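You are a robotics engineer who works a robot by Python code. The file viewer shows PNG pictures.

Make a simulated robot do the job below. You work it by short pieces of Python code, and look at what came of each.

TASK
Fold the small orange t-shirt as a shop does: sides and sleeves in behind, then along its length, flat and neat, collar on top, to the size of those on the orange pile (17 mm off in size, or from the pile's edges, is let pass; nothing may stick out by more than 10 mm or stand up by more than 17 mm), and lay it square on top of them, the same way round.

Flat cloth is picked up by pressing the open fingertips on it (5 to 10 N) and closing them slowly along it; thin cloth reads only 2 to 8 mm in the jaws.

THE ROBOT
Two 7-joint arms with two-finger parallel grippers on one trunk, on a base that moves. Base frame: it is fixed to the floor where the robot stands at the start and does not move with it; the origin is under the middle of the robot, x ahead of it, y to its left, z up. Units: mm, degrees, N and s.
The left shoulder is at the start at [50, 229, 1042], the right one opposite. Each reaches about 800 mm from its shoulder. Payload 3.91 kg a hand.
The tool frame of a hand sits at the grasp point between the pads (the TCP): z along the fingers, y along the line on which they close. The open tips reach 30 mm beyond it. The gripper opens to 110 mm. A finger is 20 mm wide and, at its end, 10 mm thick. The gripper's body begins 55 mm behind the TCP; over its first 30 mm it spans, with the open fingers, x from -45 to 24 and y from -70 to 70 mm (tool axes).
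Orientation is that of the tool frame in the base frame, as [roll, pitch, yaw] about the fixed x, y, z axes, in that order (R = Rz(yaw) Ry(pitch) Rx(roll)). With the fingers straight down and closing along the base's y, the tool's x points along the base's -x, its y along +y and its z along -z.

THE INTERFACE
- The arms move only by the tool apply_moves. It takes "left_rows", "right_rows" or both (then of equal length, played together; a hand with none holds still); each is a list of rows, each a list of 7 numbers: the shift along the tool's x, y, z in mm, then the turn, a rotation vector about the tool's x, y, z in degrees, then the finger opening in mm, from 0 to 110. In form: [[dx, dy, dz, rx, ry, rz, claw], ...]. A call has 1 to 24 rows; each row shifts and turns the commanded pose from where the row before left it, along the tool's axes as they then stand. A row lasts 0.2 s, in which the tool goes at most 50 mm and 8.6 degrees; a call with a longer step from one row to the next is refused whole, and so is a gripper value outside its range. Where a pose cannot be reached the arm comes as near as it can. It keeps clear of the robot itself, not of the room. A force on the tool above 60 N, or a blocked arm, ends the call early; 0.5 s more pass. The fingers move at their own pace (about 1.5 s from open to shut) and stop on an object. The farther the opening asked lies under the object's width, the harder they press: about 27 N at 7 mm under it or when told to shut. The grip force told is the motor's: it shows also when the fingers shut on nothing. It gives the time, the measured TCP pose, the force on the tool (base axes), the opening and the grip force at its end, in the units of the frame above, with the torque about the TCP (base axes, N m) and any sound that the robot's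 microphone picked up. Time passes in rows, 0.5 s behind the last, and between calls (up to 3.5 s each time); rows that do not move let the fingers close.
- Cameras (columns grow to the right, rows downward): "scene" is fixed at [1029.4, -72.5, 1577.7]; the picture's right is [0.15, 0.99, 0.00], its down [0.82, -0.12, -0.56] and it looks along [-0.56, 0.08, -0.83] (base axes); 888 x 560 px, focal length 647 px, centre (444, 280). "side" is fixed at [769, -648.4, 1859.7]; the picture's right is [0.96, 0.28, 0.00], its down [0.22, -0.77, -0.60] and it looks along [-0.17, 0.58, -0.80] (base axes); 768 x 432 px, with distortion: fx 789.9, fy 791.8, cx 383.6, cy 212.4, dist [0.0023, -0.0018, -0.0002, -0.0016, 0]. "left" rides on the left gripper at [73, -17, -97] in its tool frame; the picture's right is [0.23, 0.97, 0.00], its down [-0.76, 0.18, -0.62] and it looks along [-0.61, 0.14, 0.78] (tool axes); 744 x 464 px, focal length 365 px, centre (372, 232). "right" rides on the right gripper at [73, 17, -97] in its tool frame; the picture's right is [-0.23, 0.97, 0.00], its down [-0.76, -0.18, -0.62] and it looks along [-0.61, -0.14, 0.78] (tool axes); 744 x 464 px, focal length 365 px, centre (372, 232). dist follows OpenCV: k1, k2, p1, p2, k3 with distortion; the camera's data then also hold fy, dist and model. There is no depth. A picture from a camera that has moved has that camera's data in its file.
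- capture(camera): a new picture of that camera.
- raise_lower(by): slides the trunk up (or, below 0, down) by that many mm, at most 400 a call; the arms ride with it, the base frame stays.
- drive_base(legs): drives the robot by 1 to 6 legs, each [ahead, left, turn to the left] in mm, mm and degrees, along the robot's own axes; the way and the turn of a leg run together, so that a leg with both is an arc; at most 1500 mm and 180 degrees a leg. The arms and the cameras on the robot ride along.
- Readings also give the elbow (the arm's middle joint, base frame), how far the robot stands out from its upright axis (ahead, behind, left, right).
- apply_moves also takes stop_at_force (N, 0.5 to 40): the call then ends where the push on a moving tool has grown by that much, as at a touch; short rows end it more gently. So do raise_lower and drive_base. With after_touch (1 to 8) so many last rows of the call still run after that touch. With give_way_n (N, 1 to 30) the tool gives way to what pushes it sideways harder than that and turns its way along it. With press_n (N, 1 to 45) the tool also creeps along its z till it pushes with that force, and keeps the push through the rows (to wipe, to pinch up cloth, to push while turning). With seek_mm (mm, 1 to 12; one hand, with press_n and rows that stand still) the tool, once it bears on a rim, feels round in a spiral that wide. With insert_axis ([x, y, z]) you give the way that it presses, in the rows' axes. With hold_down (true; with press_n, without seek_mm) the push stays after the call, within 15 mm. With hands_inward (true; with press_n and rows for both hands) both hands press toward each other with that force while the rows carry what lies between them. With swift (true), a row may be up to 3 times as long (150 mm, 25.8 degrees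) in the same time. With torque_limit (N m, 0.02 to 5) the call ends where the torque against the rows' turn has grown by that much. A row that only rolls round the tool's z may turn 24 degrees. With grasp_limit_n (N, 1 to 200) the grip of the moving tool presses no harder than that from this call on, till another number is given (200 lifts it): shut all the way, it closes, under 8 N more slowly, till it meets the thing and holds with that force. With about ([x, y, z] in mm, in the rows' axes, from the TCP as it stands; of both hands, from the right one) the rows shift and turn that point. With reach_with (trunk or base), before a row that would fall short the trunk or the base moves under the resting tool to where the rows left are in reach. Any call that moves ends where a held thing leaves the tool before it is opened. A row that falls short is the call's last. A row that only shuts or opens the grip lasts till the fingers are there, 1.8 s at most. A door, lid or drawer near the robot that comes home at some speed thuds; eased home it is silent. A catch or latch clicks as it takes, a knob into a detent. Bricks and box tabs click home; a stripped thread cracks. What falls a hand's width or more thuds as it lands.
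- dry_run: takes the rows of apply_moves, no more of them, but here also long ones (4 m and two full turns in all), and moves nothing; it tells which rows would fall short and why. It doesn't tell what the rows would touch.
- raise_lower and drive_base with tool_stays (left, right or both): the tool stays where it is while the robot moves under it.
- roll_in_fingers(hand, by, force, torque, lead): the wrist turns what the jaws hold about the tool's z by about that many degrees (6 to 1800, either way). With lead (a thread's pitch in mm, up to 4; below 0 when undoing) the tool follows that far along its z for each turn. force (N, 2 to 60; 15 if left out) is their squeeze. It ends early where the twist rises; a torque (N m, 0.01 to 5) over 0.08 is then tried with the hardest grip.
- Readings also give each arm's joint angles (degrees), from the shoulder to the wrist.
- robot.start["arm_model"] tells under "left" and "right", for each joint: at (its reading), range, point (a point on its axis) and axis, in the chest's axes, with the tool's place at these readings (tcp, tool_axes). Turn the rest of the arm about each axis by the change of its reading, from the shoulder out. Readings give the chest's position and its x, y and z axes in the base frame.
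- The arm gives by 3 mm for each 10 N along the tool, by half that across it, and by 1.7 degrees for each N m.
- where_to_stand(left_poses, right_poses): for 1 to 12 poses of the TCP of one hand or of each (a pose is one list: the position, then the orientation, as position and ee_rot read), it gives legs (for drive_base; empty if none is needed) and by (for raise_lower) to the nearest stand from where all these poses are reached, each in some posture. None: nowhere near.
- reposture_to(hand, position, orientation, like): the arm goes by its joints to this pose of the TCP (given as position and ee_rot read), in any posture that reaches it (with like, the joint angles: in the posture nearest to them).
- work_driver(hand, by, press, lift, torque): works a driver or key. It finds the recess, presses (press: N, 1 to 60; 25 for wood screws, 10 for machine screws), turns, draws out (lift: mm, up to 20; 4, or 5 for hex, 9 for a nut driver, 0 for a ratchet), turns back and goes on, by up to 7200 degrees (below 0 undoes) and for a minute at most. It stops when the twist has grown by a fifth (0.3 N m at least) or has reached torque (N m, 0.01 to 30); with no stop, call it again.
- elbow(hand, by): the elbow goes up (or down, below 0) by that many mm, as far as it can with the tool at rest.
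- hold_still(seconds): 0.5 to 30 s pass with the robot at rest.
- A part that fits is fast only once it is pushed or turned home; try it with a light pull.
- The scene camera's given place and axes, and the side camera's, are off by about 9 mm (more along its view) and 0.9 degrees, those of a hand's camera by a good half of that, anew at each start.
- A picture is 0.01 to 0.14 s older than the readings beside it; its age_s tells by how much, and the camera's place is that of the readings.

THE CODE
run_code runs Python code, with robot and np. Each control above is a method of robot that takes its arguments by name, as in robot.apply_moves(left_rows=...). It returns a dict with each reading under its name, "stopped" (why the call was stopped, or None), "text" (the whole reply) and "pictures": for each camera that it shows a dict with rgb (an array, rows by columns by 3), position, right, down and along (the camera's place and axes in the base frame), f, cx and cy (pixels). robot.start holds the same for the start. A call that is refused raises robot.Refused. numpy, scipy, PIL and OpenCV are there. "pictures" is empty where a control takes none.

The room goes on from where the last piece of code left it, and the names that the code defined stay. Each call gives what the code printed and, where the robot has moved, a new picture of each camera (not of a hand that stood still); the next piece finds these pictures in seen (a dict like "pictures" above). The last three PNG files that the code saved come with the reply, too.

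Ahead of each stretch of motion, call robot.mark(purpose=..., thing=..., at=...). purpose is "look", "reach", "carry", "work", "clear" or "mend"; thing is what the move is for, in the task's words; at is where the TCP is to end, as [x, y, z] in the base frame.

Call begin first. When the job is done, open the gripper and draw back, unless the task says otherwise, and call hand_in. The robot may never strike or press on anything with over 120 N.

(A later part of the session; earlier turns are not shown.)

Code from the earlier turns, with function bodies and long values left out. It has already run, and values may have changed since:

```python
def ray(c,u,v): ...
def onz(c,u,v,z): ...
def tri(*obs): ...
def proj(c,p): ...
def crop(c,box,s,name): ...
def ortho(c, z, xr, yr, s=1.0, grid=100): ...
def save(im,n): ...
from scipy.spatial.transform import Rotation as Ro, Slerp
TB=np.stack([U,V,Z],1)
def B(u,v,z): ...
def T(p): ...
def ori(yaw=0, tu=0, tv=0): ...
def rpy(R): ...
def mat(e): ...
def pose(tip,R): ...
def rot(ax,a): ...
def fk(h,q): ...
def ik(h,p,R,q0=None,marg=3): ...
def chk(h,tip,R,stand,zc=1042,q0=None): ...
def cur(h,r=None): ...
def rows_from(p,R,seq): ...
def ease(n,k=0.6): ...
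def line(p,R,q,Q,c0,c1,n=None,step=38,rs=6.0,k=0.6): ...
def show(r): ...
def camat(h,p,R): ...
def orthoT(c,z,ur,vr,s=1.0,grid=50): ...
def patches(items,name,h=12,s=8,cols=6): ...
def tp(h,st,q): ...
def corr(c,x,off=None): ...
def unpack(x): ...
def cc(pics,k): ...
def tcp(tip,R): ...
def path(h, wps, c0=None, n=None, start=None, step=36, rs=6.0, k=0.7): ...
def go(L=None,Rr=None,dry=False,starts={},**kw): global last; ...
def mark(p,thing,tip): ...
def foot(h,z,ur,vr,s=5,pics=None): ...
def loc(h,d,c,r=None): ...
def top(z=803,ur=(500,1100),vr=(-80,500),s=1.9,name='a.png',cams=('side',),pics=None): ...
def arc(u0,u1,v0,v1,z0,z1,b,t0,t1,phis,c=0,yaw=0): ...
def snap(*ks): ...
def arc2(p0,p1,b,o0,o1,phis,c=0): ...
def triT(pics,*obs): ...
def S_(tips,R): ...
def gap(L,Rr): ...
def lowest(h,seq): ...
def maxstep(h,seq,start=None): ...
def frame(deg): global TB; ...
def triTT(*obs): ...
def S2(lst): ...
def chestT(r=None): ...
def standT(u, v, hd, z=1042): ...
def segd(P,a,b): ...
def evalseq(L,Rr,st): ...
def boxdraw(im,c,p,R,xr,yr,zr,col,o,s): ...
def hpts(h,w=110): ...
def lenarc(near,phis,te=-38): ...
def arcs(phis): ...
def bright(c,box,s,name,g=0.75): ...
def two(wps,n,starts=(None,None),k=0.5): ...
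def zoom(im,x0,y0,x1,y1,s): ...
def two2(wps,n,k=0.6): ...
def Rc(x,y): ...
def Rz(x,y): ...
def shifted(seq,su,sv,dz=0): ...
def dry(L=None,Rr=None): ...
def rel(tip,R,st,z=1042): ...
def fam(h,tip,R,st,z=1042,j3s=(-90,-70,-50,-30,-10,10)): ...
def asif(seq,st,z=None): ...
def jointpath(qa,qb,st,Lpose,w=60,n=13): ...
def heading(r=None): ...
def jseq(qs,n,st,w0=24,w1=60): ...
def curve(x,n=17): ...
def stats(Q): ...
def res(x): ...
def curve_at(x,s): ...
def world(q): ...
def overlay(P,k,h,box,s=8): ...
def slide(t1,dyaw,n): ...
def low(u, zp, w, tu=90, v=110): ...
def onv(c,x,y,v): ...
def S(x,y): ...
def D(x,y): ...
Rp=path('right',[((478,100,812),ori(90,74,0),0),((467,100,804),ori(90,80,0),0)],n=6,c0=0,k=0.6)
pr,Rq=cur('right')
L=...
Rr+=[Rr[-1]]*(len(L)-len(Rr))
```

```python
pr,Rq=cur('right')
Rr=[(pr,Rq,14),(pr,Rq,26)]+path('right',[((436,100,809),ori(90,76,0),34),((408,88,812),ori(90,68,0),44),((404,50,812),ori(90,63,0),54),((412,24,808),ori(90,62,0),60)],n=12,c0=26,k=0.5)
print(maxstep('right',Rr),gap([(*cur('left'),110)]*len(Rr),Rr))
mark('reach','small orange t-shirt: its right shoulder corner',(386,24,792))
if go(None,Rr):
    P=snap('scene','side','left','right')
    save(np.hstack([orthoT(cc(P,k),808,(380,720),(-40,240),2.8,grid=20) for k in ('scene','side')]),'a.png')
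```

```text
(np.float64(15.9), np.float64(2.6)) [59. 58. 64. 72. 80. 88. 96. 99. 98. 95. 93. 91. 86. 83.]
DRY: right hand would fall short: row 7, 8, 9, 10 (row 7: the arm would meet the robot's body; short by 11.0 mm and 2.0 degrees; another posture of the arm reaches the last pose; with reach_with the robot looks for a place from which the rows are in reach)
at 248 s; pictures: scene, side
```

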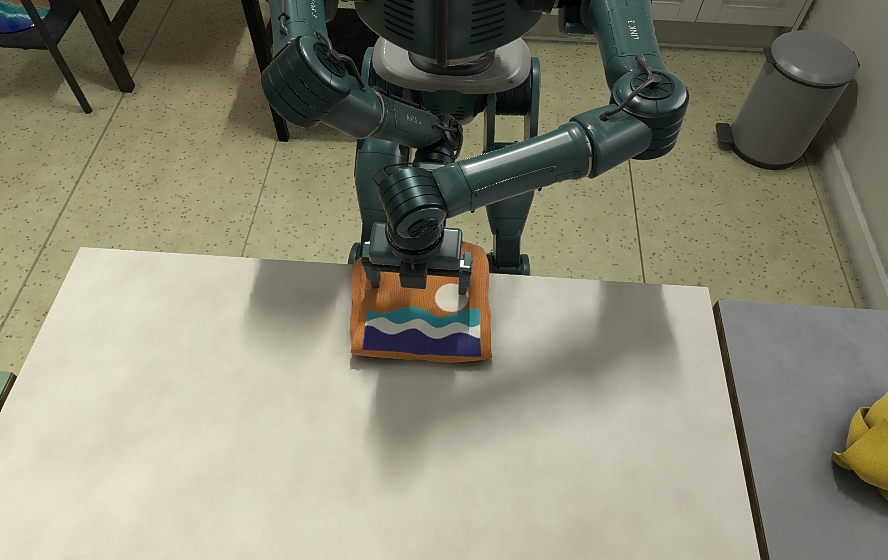

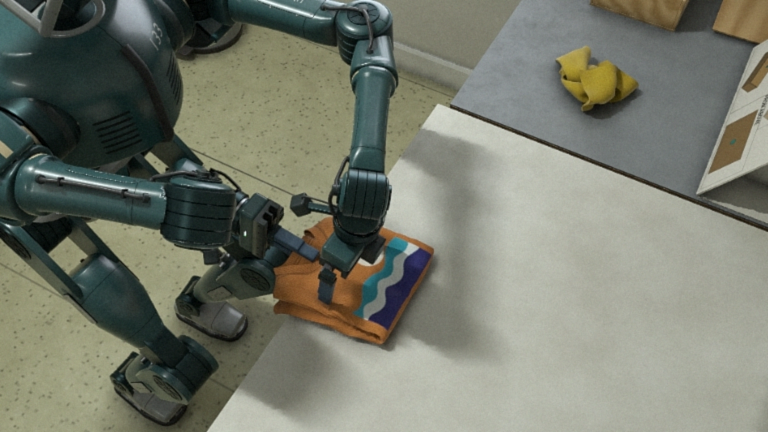

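```python
def orz(psi,tu,yaw=90): return Ro.from_euler('z',psi,degrees=True).as_matrix()@ori(yaw,tu,0)
for psi in(8,14,20):
    Rr=[(pr,Rq,14),(pr,Rq,26)]+path('right',[((440,100,809),orz(psi*.3,74),34),((416,88,812),orz(psi*.8,65),44),((410,52,812),orz(psi,61),54),((416,20,808),orz(psi,60),60)],n=12,c0=26,k=0.5)
    ext=[(tcp(t,orz(psi,60)),orz(psi,60),30) for t in[(460,24,790),(474,26,803)]]
    print(psi,dry(None,Rr+ext)[:200])
    for tu in(50,56,62):
        Ls=path('left',[((515,110,860),ori(10,0,0),100),((460,175,860),orz(-psi*.5,25,50),80),((416,182,812),orz(-psi,tu),60)],n=16,c0=110)+[(tcp(t,orz(-psi,tu)),orz(-psi,tu),30) for t in[(460,174,790),(474,172,803)]]
        print('   L',tu,dry(Ls,(Rr+ext+[ext[-1]]*9)[:len(Ls)])[:220],gap(Ls[-3:],[ext[-1]]*3))
```

```text
8 right hand would fall short: row 12, 13, 14 (row 12: joint 4 at its end (1 is at the shoulder); short by 7.0 mm and 0.0 degrees; another posture of the arm reaches the last pose; with reach_with the r
   L 50 left hand would fall short: row 13, 14, 15, 16 (row 13: joint 4 at its end (1 is at the shoulder); short by 7.0 mm and 3.0 degrees; another posture of the arm reaches the last pose; with reach_with the robot looks for a  [39. 29. 29.]
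   L 56 left hand would fall short: row 12, 13, 14, 15, 16 (row 12: joint 4 at its end (1 is at the shoulder); short by 5.0 mm and 2.0 degrees; another posture of the arm reaches the last pose; with reach_with the robot looks fo [39. 30. 29.]
   L 62 left hand would fall short: row 12, 13, 14, 15, 16 (row 12: joint 4 at its end (1 is at the shoulder); short by 14.0 mm and 7.0 degrees; another posture of the arm reaches the last pose; with reach_with the robot looks f [39. 33. 30.]
14 right hand would fall short: row 11, 12, 13, 14 (row 11: joint 4 at its end (1 is at the shoulder); short by 6.0 mm and 1.0 degrees; another posture of the arm reaches the last pose; with reach_with t
   L 50 left hand would fall short: row 13, 14, 15, 16 (row 13: joint 4 at its end (1 is at the shoulder); short by 12.0 mm and 5.0 degrees; another posture of the arm reaches the last pose; with reach_with the robot looks for a [64. 50. 51.]
   L 56 left hand would fall short: row 12, 13, 14, 15, 16, 17 (row 12: joint 4 at its end (1 is at the shoulder); short by 8.0 mm and 4.0 degrees; another posture of the arm reaches the last pose; with reach_with the robot look [65. 52. 51.]
   L 62 left hand would fall short: row 12, 13, 14, 15, 16, 17, 18 (row 12: joint 4 at its end (1 is at the shoulder); short by 16.0 mm and 8.0 degrees; another posture of the arm reaches the last pose; with reach_with the robot [68. 57. 52.]
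20 right hand would fall short: row 11, 12, 13, 14 (row 11: joint 4 at its end (1 is at the shoulder); short by 12.0 mm and 1.0 degrees; another posture of the arm reaches the last pose; with reach_with 
   L 50 left hand would fall short: row 13, 14, 15, 16 (row 13: joint 4 at its end (1 is at the shoulder); short by 14.0 mm and 6.0 degrees; another posture of the arm reaches the last pose; with reach_with the robot looks for a [91. 71. 71.]
   L 56 left hand would fall short: row 12, 13, 14, 15, 16 (row 12: joint 4 at its end (1 is at the shoulder); short by 10.0 mm and 5.0 degrees; another posture of the arm reaches the last pose; with reach_with the robot looks f [93. 75. 73.]
   L 62 left hand would fall short: row 11, 12, 13, 14, 15, 16, 17, 18 (row 11: joint 4 at its end (1 is at the shoulder); short by 4.0 mm and 2.0 degrees; another posture of the arm reaches the last pose; with reach_with the ro [98. 81. 76.]
at 248 s; pictures: scene, side
```

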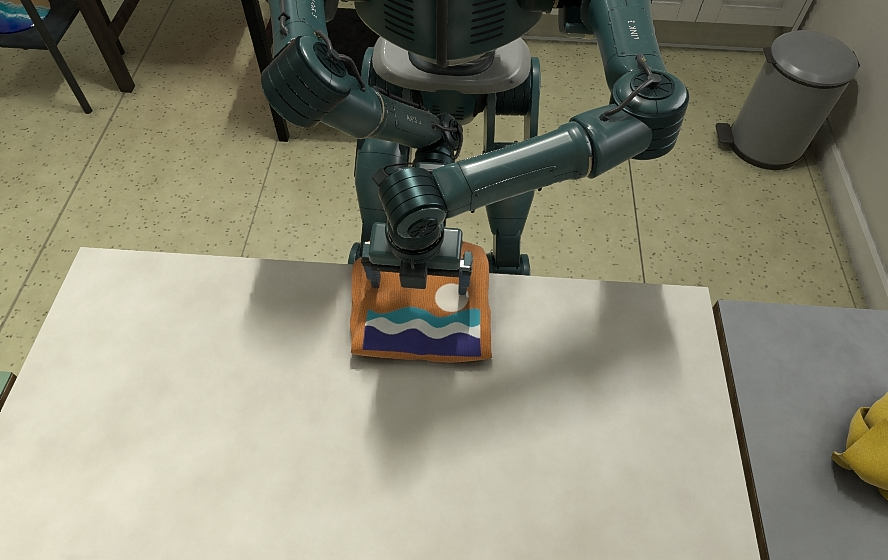

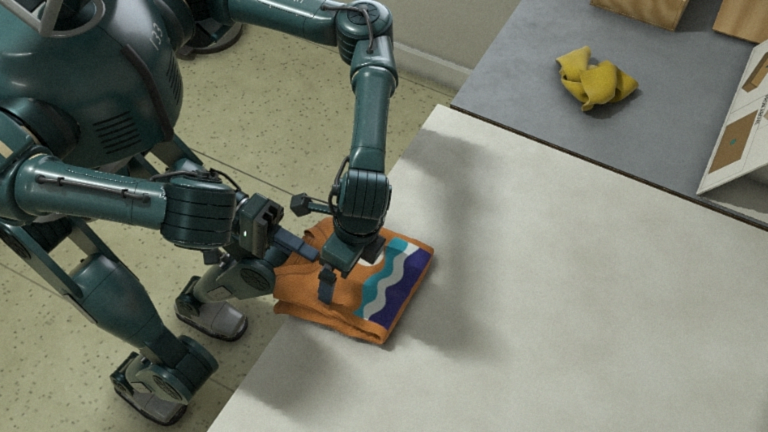

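```python
mark('clear','small orange t-shirt: let go of its neck',(376,100,779))
last=robot.apply_moves(right_rows=[[0,0,0,0,0,0,14],[0,0,0,0,0,0,26],[0,0,0,0,0,0,32]])
last=robot.drive_base(legs=[[-62,0,0]],tool_stays='left',stop_at_force=12);show(last)
Rr=path('right',[((404,62,808),orz(6,68),50),((412,20,808),orz(10,60),60)],n=7,c0=32,k=0.6)
mark('reach','small orange t-shirt: its right shoulder corner',(386,16,793))
if go(None,Rr):
    P=snap('scene','side','left','right')
    save(np.hstack([orthoT(cc(P,k),808,(380,720),(-40,240),2.8,grid=20) for k in ('scene','side')]),'a.png')
```

```text
t 251.2 stopped None
left tip [519.1  98.6 819.4] z [-0.18 -0.   -0.98] y [ 0.01  1.   -0.  ] F [ 0.3 -0.5  1. ] w 109.7 g 0.0 q [91.0, 0.7, -93.8, 50.2, -79.1, 94.4, -130.5]
right tip [404.5 100.2 804.3] z [ 0.99  0.   -0.17] y [-0.17  0.   -0.99] F [ 0.   0.  -0.2] w 32.0 g 0.2 q [95.7, -12.7, -138.0, 120.3, 21.5, -115.0, 60.1]
chest [ -12.2  102.  1042.3]
t 253.4 stopped None
left tip [520.   98.7 819.3] z [-0.17 -0.   -0.98] y [ 0.  1. -0.] F [ 0.  -0.9  0.9] w 109.7 g 0.1 q [91.0, 0.8, -93.7, 50.4, -79.1, 94.3, -130.4]
right tip [412.3  19.9 807.6] z [ 0.85  0.15 -0.5 ] y [-0.49 -0.09 -0.86] F [ 0.4 -0.2 -0.3] w 61.0 g 0.0 q [110.7, 14.9, -141.6, 139.0, 13.8, -84.2, 49.2]
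chest [ -11.3  102.  1042.1]
  > right joints allow a turn about the tool's z of: [240.0, -230.0]
at 253 s; pictures: scene, right, side, a.png
```

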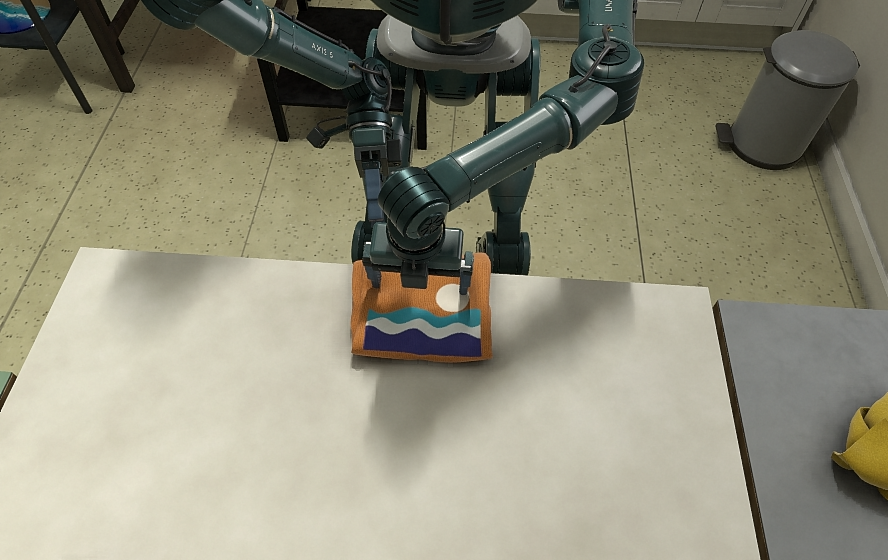

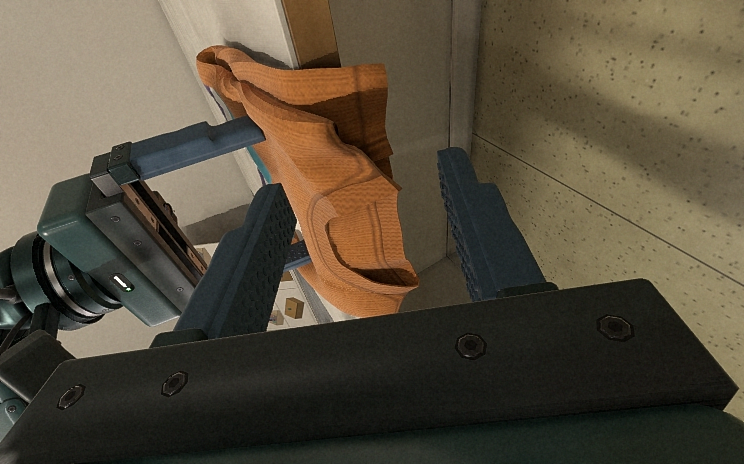

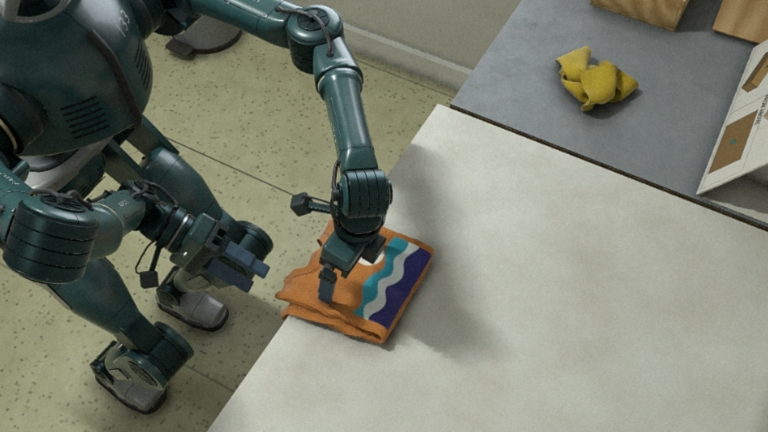

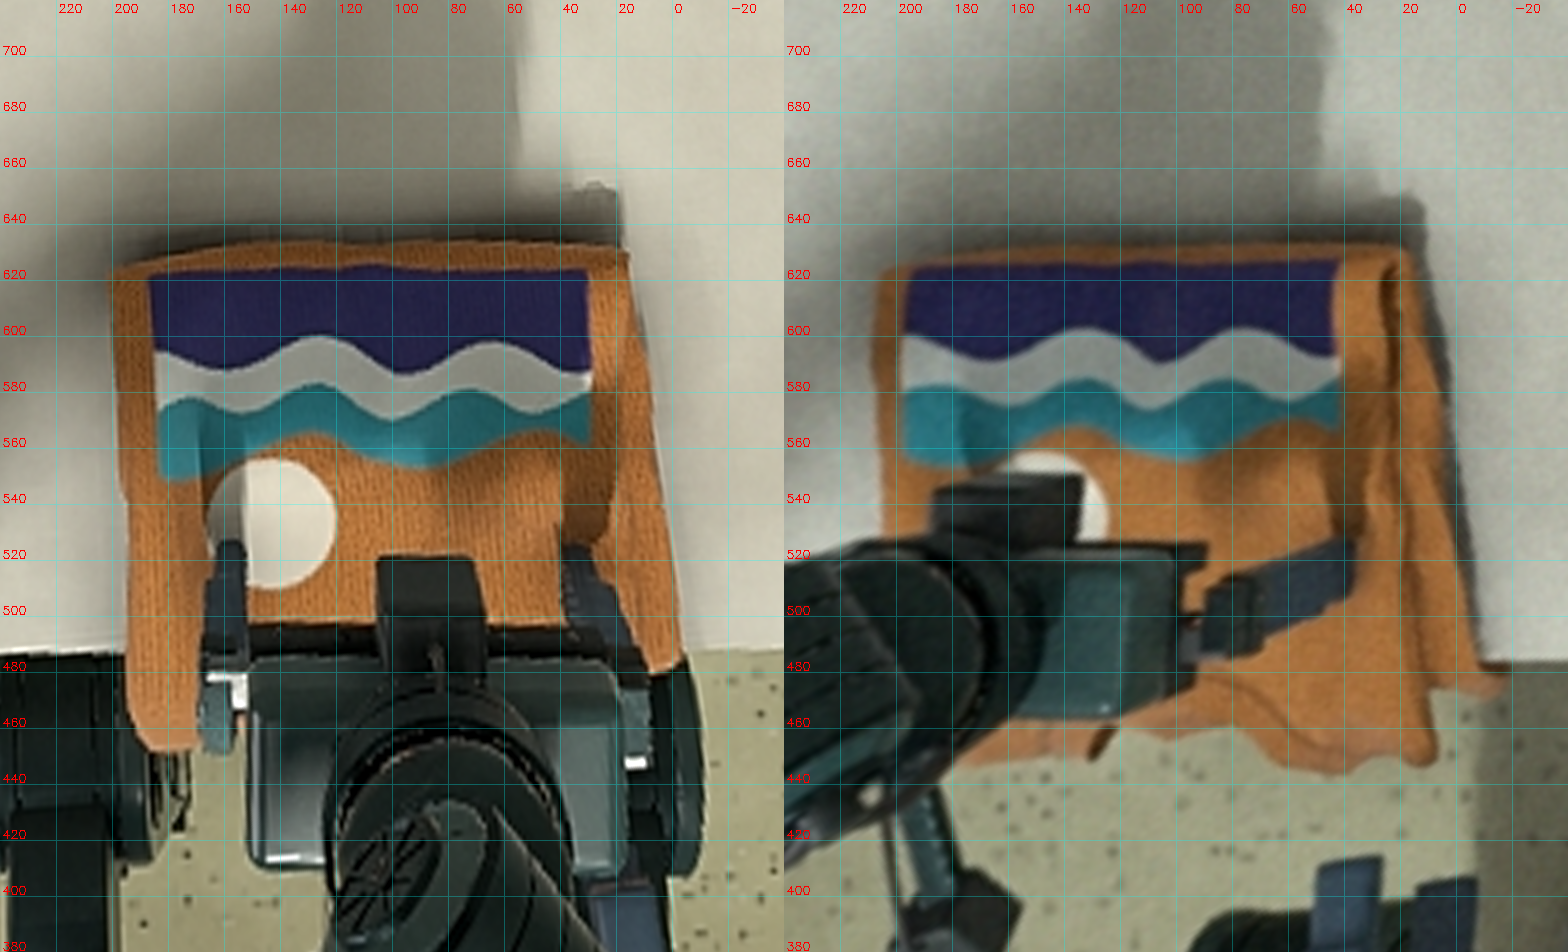

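```python
P26=P
save(np.rot90(zoom(P['right']['rgb'],170,20,460,330,4.5),-1).copy(),'a.png')
save(zoom(P['side']['rgb'],260,200,450,360,7),'b.png')
Pl=snap('left');save(Pl['left']['rgb'],'c.png')
```

```text
at 253 s; pictures: a.png, b.png, c.png
```

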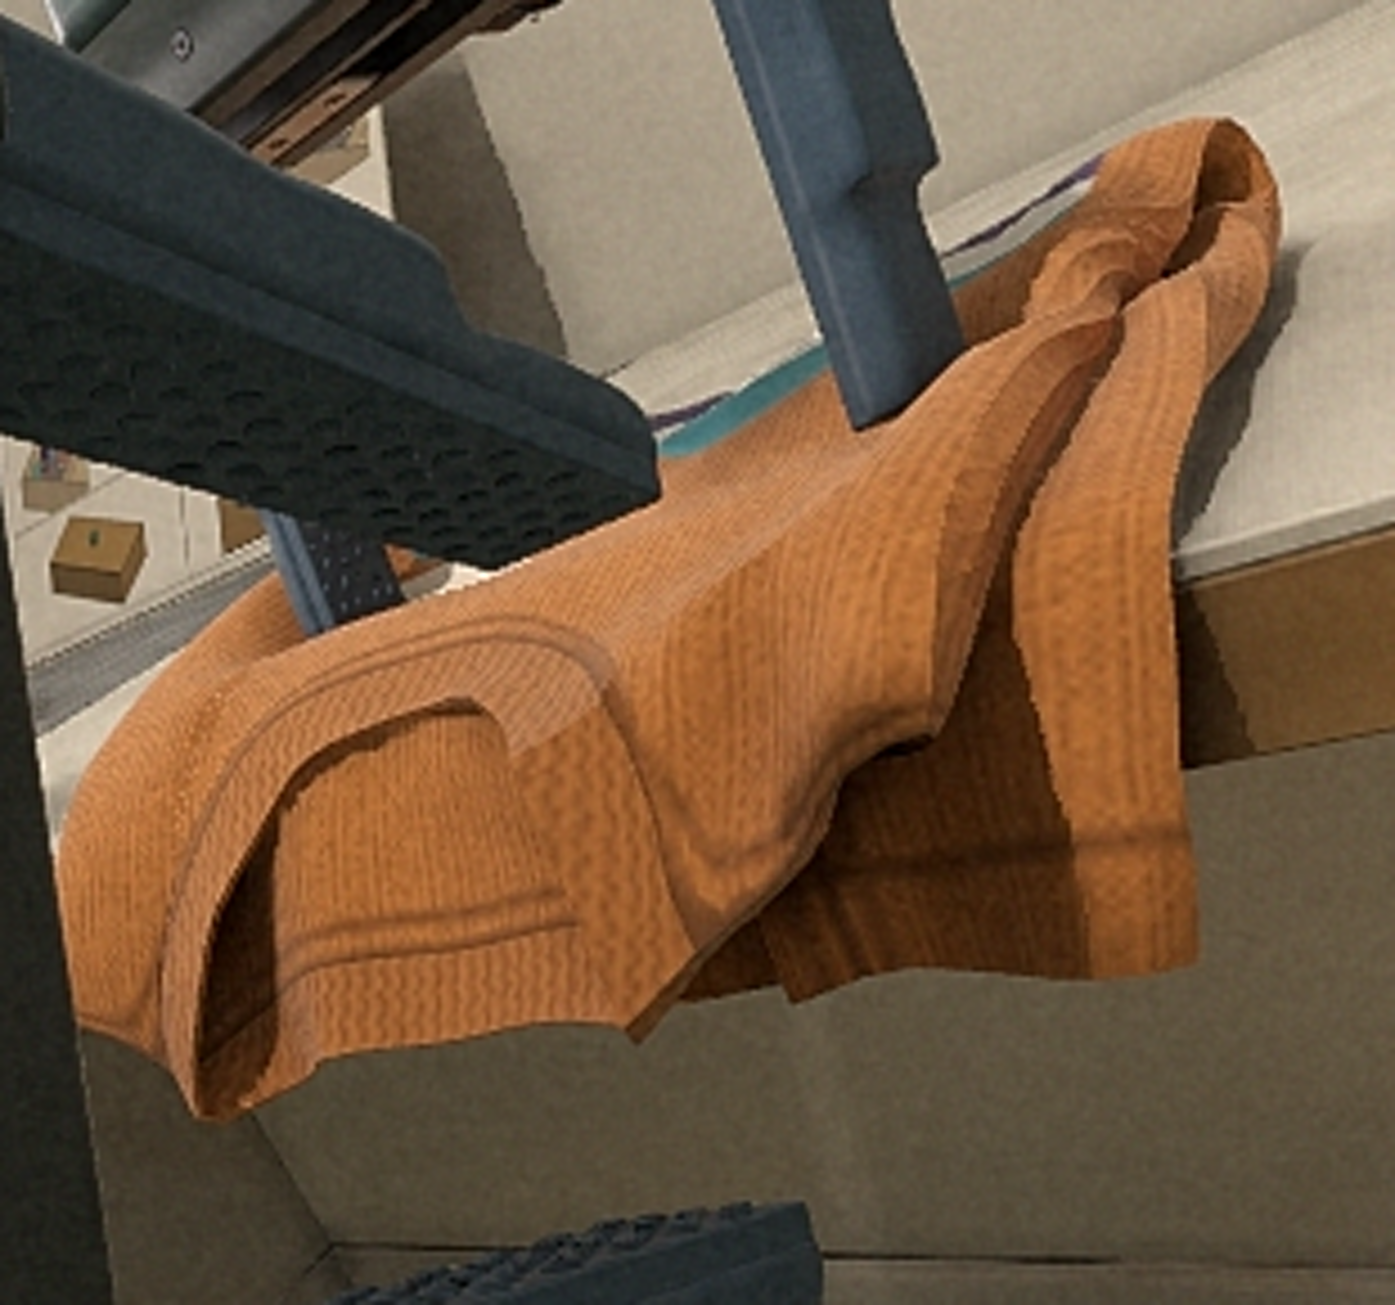

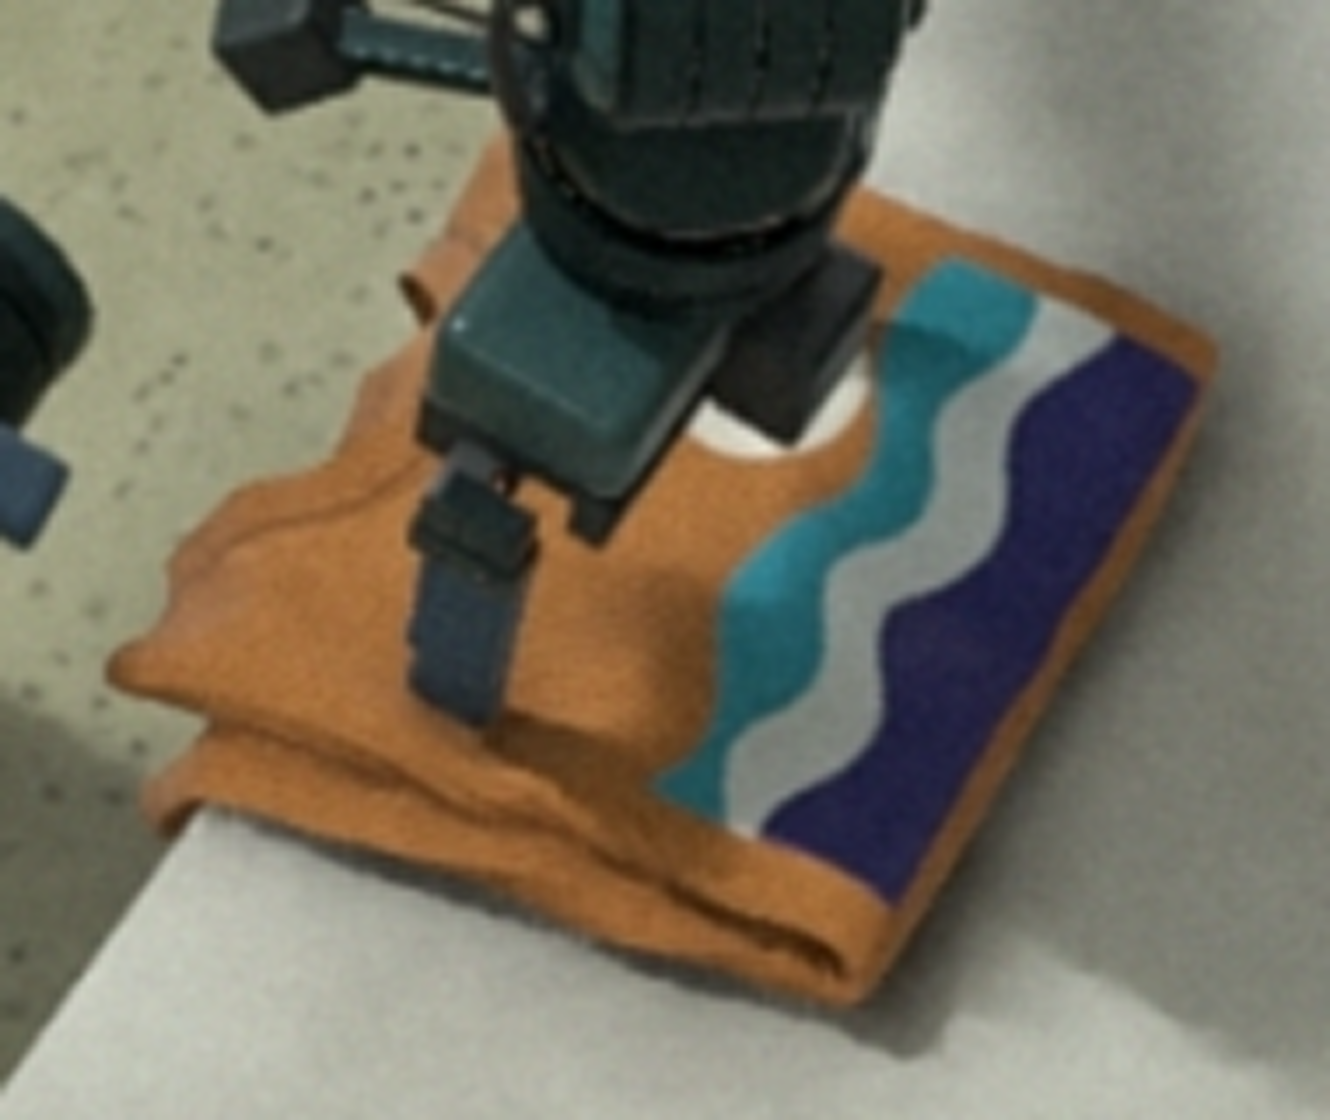

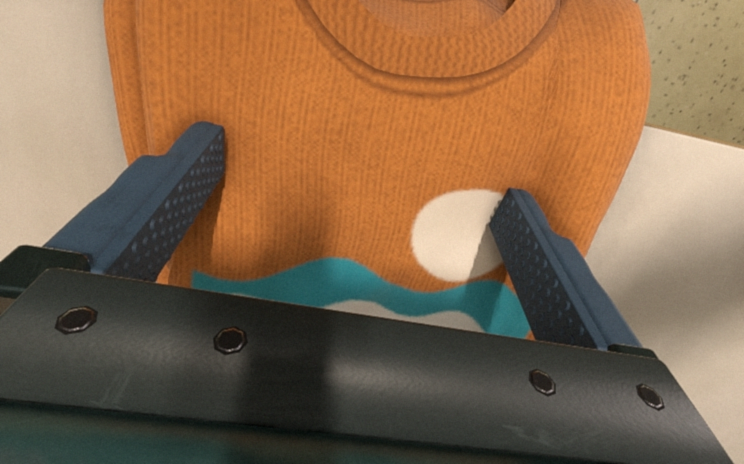

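```python
def D(x,y): return ('side',260+(x+.5)/7-.5,200+(y+.5)/7-.5)
def Rr_(X,Y): # from the rotated zoom
    return ('right',170+(Y+.5)/4.5-.5,20+(1395-X-.5)/4.5-.5)
for n,o in dict(hemR=(Rr_(1198,960),D(158,838)),hemRb=(Rr_(1198,960),D(142,810)),shoulderR=(Rr_(937,730),D(108,672)),tipL=(Rr_(205,1115),D(402,278)),foldR=(Rr_(1275,200),D(860,995)),purple=(Rr_(1105,155),D(890,905)),finger=(Rr_(860,430),D(415,690)),edgecontact=(Rr_(1172,550),D(205,808))).items(): print(n,triT(P26,*o))
c=cc(P26,'right');print(T(c['position']))
for v in(-6,0,6): print('hem corner if v',v,onv(c,*Rr_(1198,960)[1:],v),'stitch',onv(c,*Rr_(1190,835)[1:],v),'at edge',onv(c,*Rr_(1172,550)[1:],v))
for v in(44,52): print('tipR',onv(c,*Rr_(638,1043)[1:],v))
for v in(50,60): print('flap corner',onv(c,*Rr_(795,1003)[1:],v))
```

```text
hemR (array([462.4,  -1.9, 761.6]), [1.0, 1.0])
hemRb (array([457.6,  -1.9, 765.3]), [3.5, 3.5])
shoulderR (array([446.4,   9. , 800.7]), [3.2, 3.2])
tipL (array([435.1, 149.6, 767.7]), [3.6, 3.6])
foldR (array([632.3,  16.8, 811.5]), [1.6, 1.6])
purple (array([630.2,  35.4, 828.5]), [2.9, 2.9])
finger (array([511.9,  35.2, 818.1]), [1.9, 1.9])
edgecontact (array([482.3,  -6.4, 800.3]), [0.5, 0.5])
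[307.03 -74.35 852.13]
hem corner if v -6 [455.7  -6.  765.2] stitch [464.2  -6.  775.2] at edge [484.7  -6.  799.4]
hem corner if v 0 [468.8   0.  757.5] stitch [478.    0.  768.5] at edge [500.3   0.  794.7]
hem corner if v 6 [481.8   6.  749.9] stitch [491.8   6.  761.7] at edge [515.9   6.  790.1]
tipR [428.4  44.  777.7]
tipR [436.6  52.  772.7]
flap corner [464.2  50.  759.9]
flap corner [476.8  60.  752.4]
at 253 s; pictures: none, as the robot has not moved
```

```python
def lowp(h,u,v,zp,w,tu,psi):
    R=orz(psi,tu);up=-(TB.T@R[:,1]);return (tcp(np.array([u,v,zp])+up*w/2,R),R,w)
def scoopR(tu):
    pre=[(404,17,774,70,64,10),(412,15,764,80,68,10),(428,14,754,90,(68+tu)/2,10),(450,13,747,95,tu,10),(472,13,744,95,tu,10),(487,14,745,95,tu,10)]
    sc=[(492,14,750,95),(492,14,757,95),(485,15,761,95),(477,17,765,93),(473,20,773,86),(469,23,783,75),(466.5,25,792,63),(466,26,798,52),(466,26,799,44)]
    return [lowp('right',*a) for a in pre]+[lowp('right',*a,tu,10) for a in sc]
p,R=cur('right');print('lower pad now',T(p+30*R[:,2]+30*R[:,1]).round(0))
for tu in(84,78,72):
    Rr=scoopR(tu);print(tu,maxstep('right',Rr),gap([(*cur('left'),110)]*len(Rr),Rr),dry(None,Rr)[:250])
```

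```text
lower pad now [397.  17. 782.]
84 (np.float64(22.2), np.float64(8.0)) [75. 69. 63. 55. 33. 18. 14. 16. 23. 31. 35. 40. 42. 42. 42.] every row is in reach
78 (np.float64(22.2), np.float64(5.0)) [75. 69. 58. 44. 22.  9.  4.  5. 14. 21. 26. 31. 35. 37. 37.] every row is in reach
72 (np.float64(22.2), np.float64(4.1)) [75. 69. 53. 33. 12.  6.  5.  5.  6. 11. 16. 23. 27. 31. 32.] every row is in reach
at 253 s; pictures: scene, side
```

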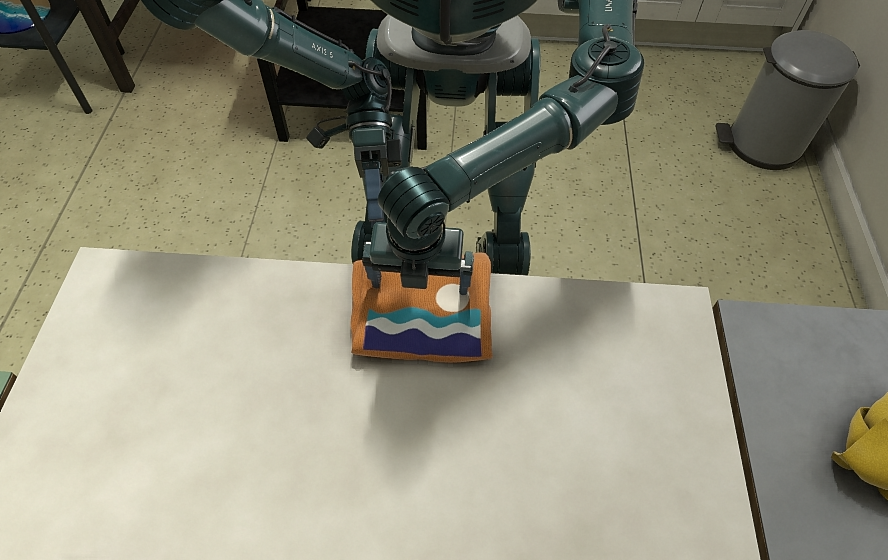

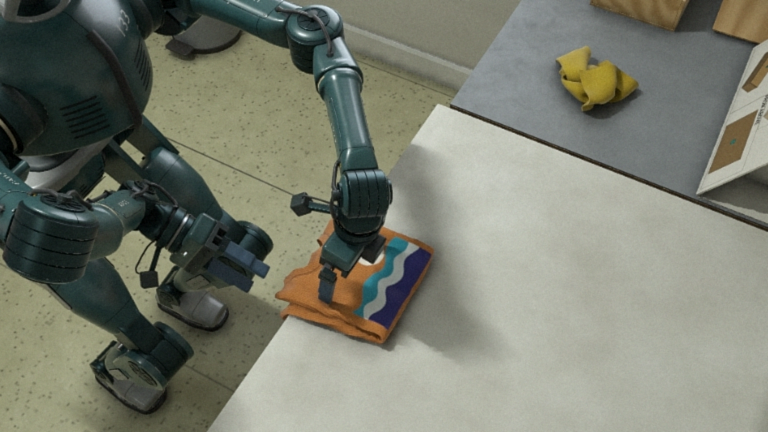

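```python
pre=[(404,17,774,70,65,10),(412,16,764,80,71,10),(428,16,754,90,77,9),(450,16,747,95,83,8),(472,16,744,95,87,8),(486,16,745,95,87,8),(491,16,748,95,87,8)]
Rr=[lowp('right',*a) for a in pre];g=gap([(*cur('left'),110)]*len(Rr),Rr);print(maxstep('right',Rr),g)
mark('reach','small orange t-shirt: its right shoulder corner',(463,12,767))
if g.min()>=13 and go(None,Rr):
    P=snap('scene','side','left','right')
    save(np.rot90(zoom(P['right']['rgb'],200,0,560,330,3.5),-1).copy(),'a.png')
```

```text
(np.float64(19.2), np.float64(6.1)) [76. 73. 65. 53. 38. 24. 19.]
t 255.4 stopped None
left tip [520.   98.7 819.3] z [-0.18 -0.   -0.98] y [ 0.  1. -0.] F [-0.  -0.7  1.1] w 109.7 g 0.1 q [91.0, 0.8, -93.6, 50.4, -79.2, 94.4, -130.4]
right tip [493.9  16.2 795.7] z [ 0.99  0.14 -0.05] y [-0.05 -0.   -1.  ] F [ 0.1 -0.1 -0.2] w 94.8 g 0.1 q [84.2, 24.1, -134.9, 117.1, -24.3, -94.4, 38.2]
chest [ -11.4  102.  1042. ]
  > right joints allow a turn about the tool's z of: [220.0, -220.0]
at 255 s; pictures: scene, right, side, a.png
```

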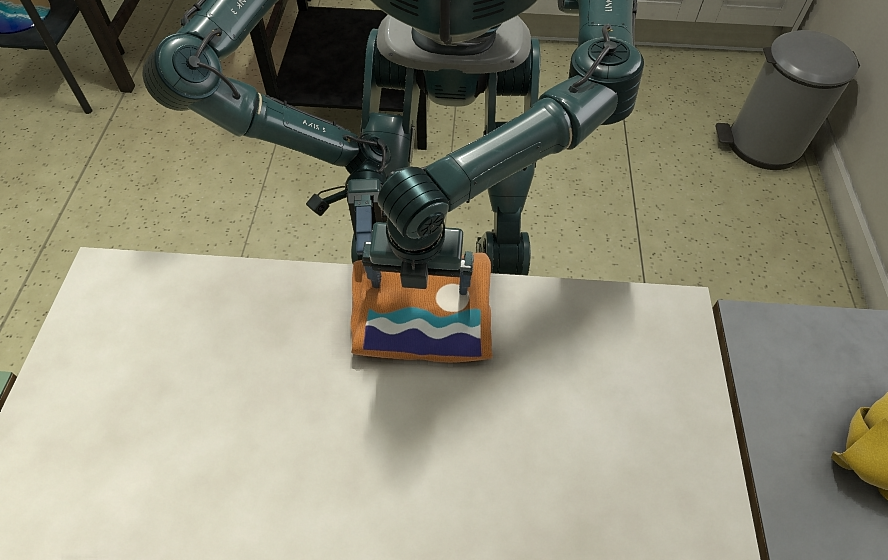

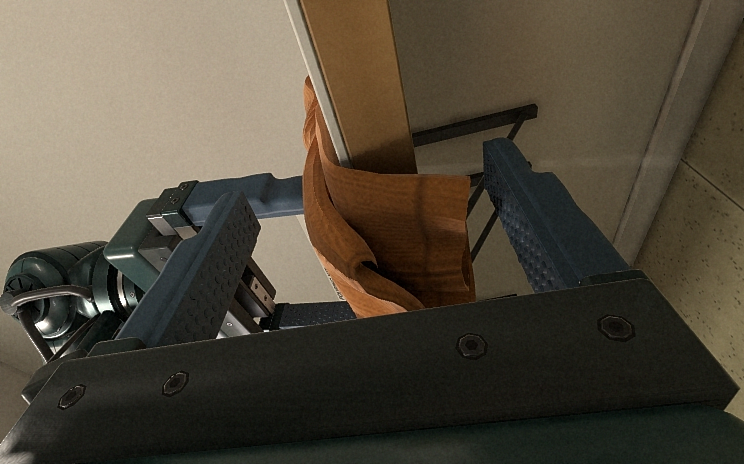

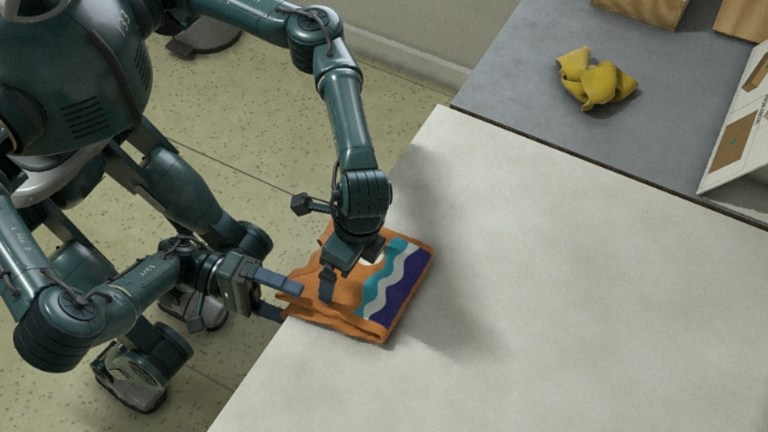

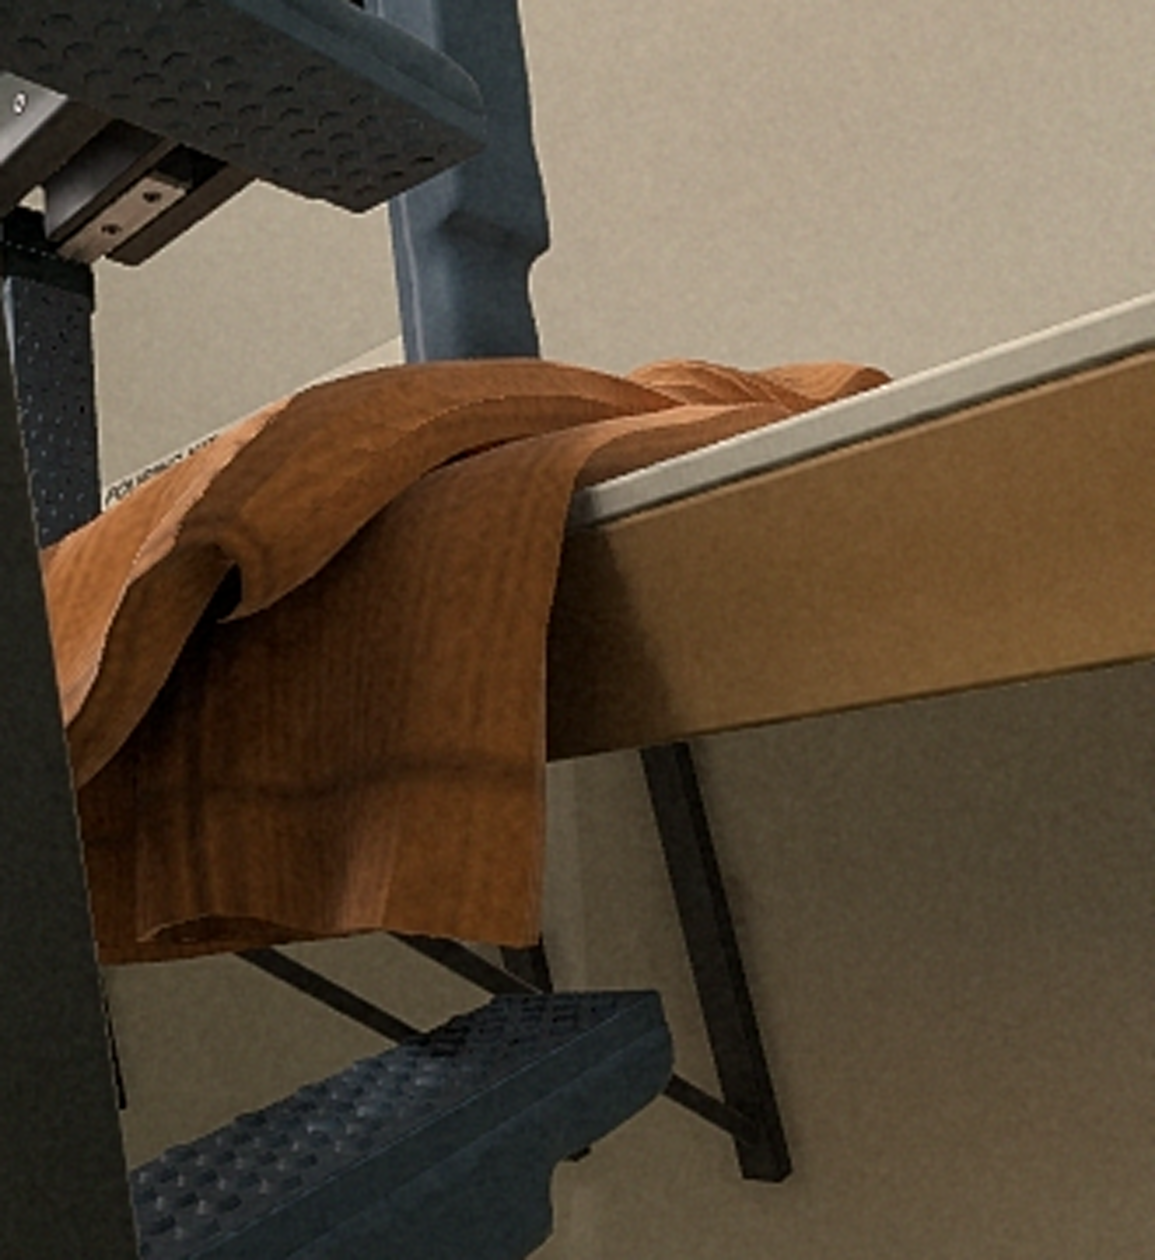

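```python
P27=P;c1=cc(P26,'right');c2_=cc(P27,'right')
def q2(X,Y): return (200+(Y+.5)/3.5-.5,(1155-X-.5)/3.5-.5)
for n,a,b in[('hem corner',(1198,960),(543,945)),('stitch',(1190,835),(546,772)),('flap corner',(795,1003),(138,940)),('edge',(1172,550),(578,482)),('shoulder',(937,730),(225,545))]:
    p,e=tri((c1,*Rr_(*a)[1:]),(c2_,*q2(*b)));print(n,T(p).round(1),e)
def onu(c,x,y,u):
    o,d=ray(c,x,y);o=T(o);d=TB.T@d;return (o+d*(u-o[0])/d[0]).round(1)
print('band bottom',onu(c2_,*q2(600,757),481),'top',onu(c2_,*q2(620,470),481))
```

```text
hem corner [470.5   0.5 756.8] [0.3, 0.3]
stitch [471.2  -3.3 772.1] [0.4, 0.4]
flap corner [459.4  46.9 762. ] [0.6, 0.6]
edge [484.6  -5.6 799.1] [0.5, 0.5]
shoulder [450.    8.3 797.8] [0.5, 0.5]
band bottom [481.   -2.9 772.2] top [481.  -12.1 798.1]
at 255 s; pictures: none, as the robot has not moved
```

```python
sc=[(497,16,751,95),(497,16,757.5,95),(488,16.5,761,95),(479,18,765,93),(472.5,20.5,772,86),(467,23.5,782,75),(464,26,792,63),(463,27.5,798,52),(463,28,799,44)]
Rr=[lowp('right',*a,87,8) for a in sc];g=gap([(*cur('left'),110)]*len(Rr),Rr);print(maxstep('right',Rr),g)
mark('reach','small orange t-shirt: scoop up its right shoulder corner',(435,24,793))
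if g.min()>=12 and go(None,Rr):
    P=snap('scene','side','left','right')
    save(np.rot90(zoom(P['right']['rgb'],200,0,560,330,3.5),-1).copy(),'a.png')
    save(np.hstack([orthoT(cc(P,k),808,(380,720),(-40,240),2.8,grid=20) for k in ('scene','side')]),'b.png')
```

```text
(np.float64(9.7), np.float64(0.2)) [14. 16. 25. 34. 40. 46. 48. 48. 48.]
t 257.5 stopped None
left tip [520.   98.6 819.2] z [-0.17 -0.   -0.98] y [ 0.  1. -0.] F [-0.1 -0.9  1.1] w 109.7 g 0.1 q [90.9, 0.8, -93.7, 50.4, -79.2, 94.3, -130.4]
right tip [463.8  28.2 821.1] z [ 0.99  0.14 -0.05] y [-0.05 -0.01 -1.  ] F [ 0.4 -0.2 -0.5] w 43.7 g 0.0 q [75.5, 29.6, -122.8, 124.1, -29.5, -96.0, 23.6]
chest [ -11.3  102.  1042.9]
  > right joints allow a turn about the tool's z of: [220.0, -220.0]
at 258 s; pictures: scene, right, side, a.png, b.png
```

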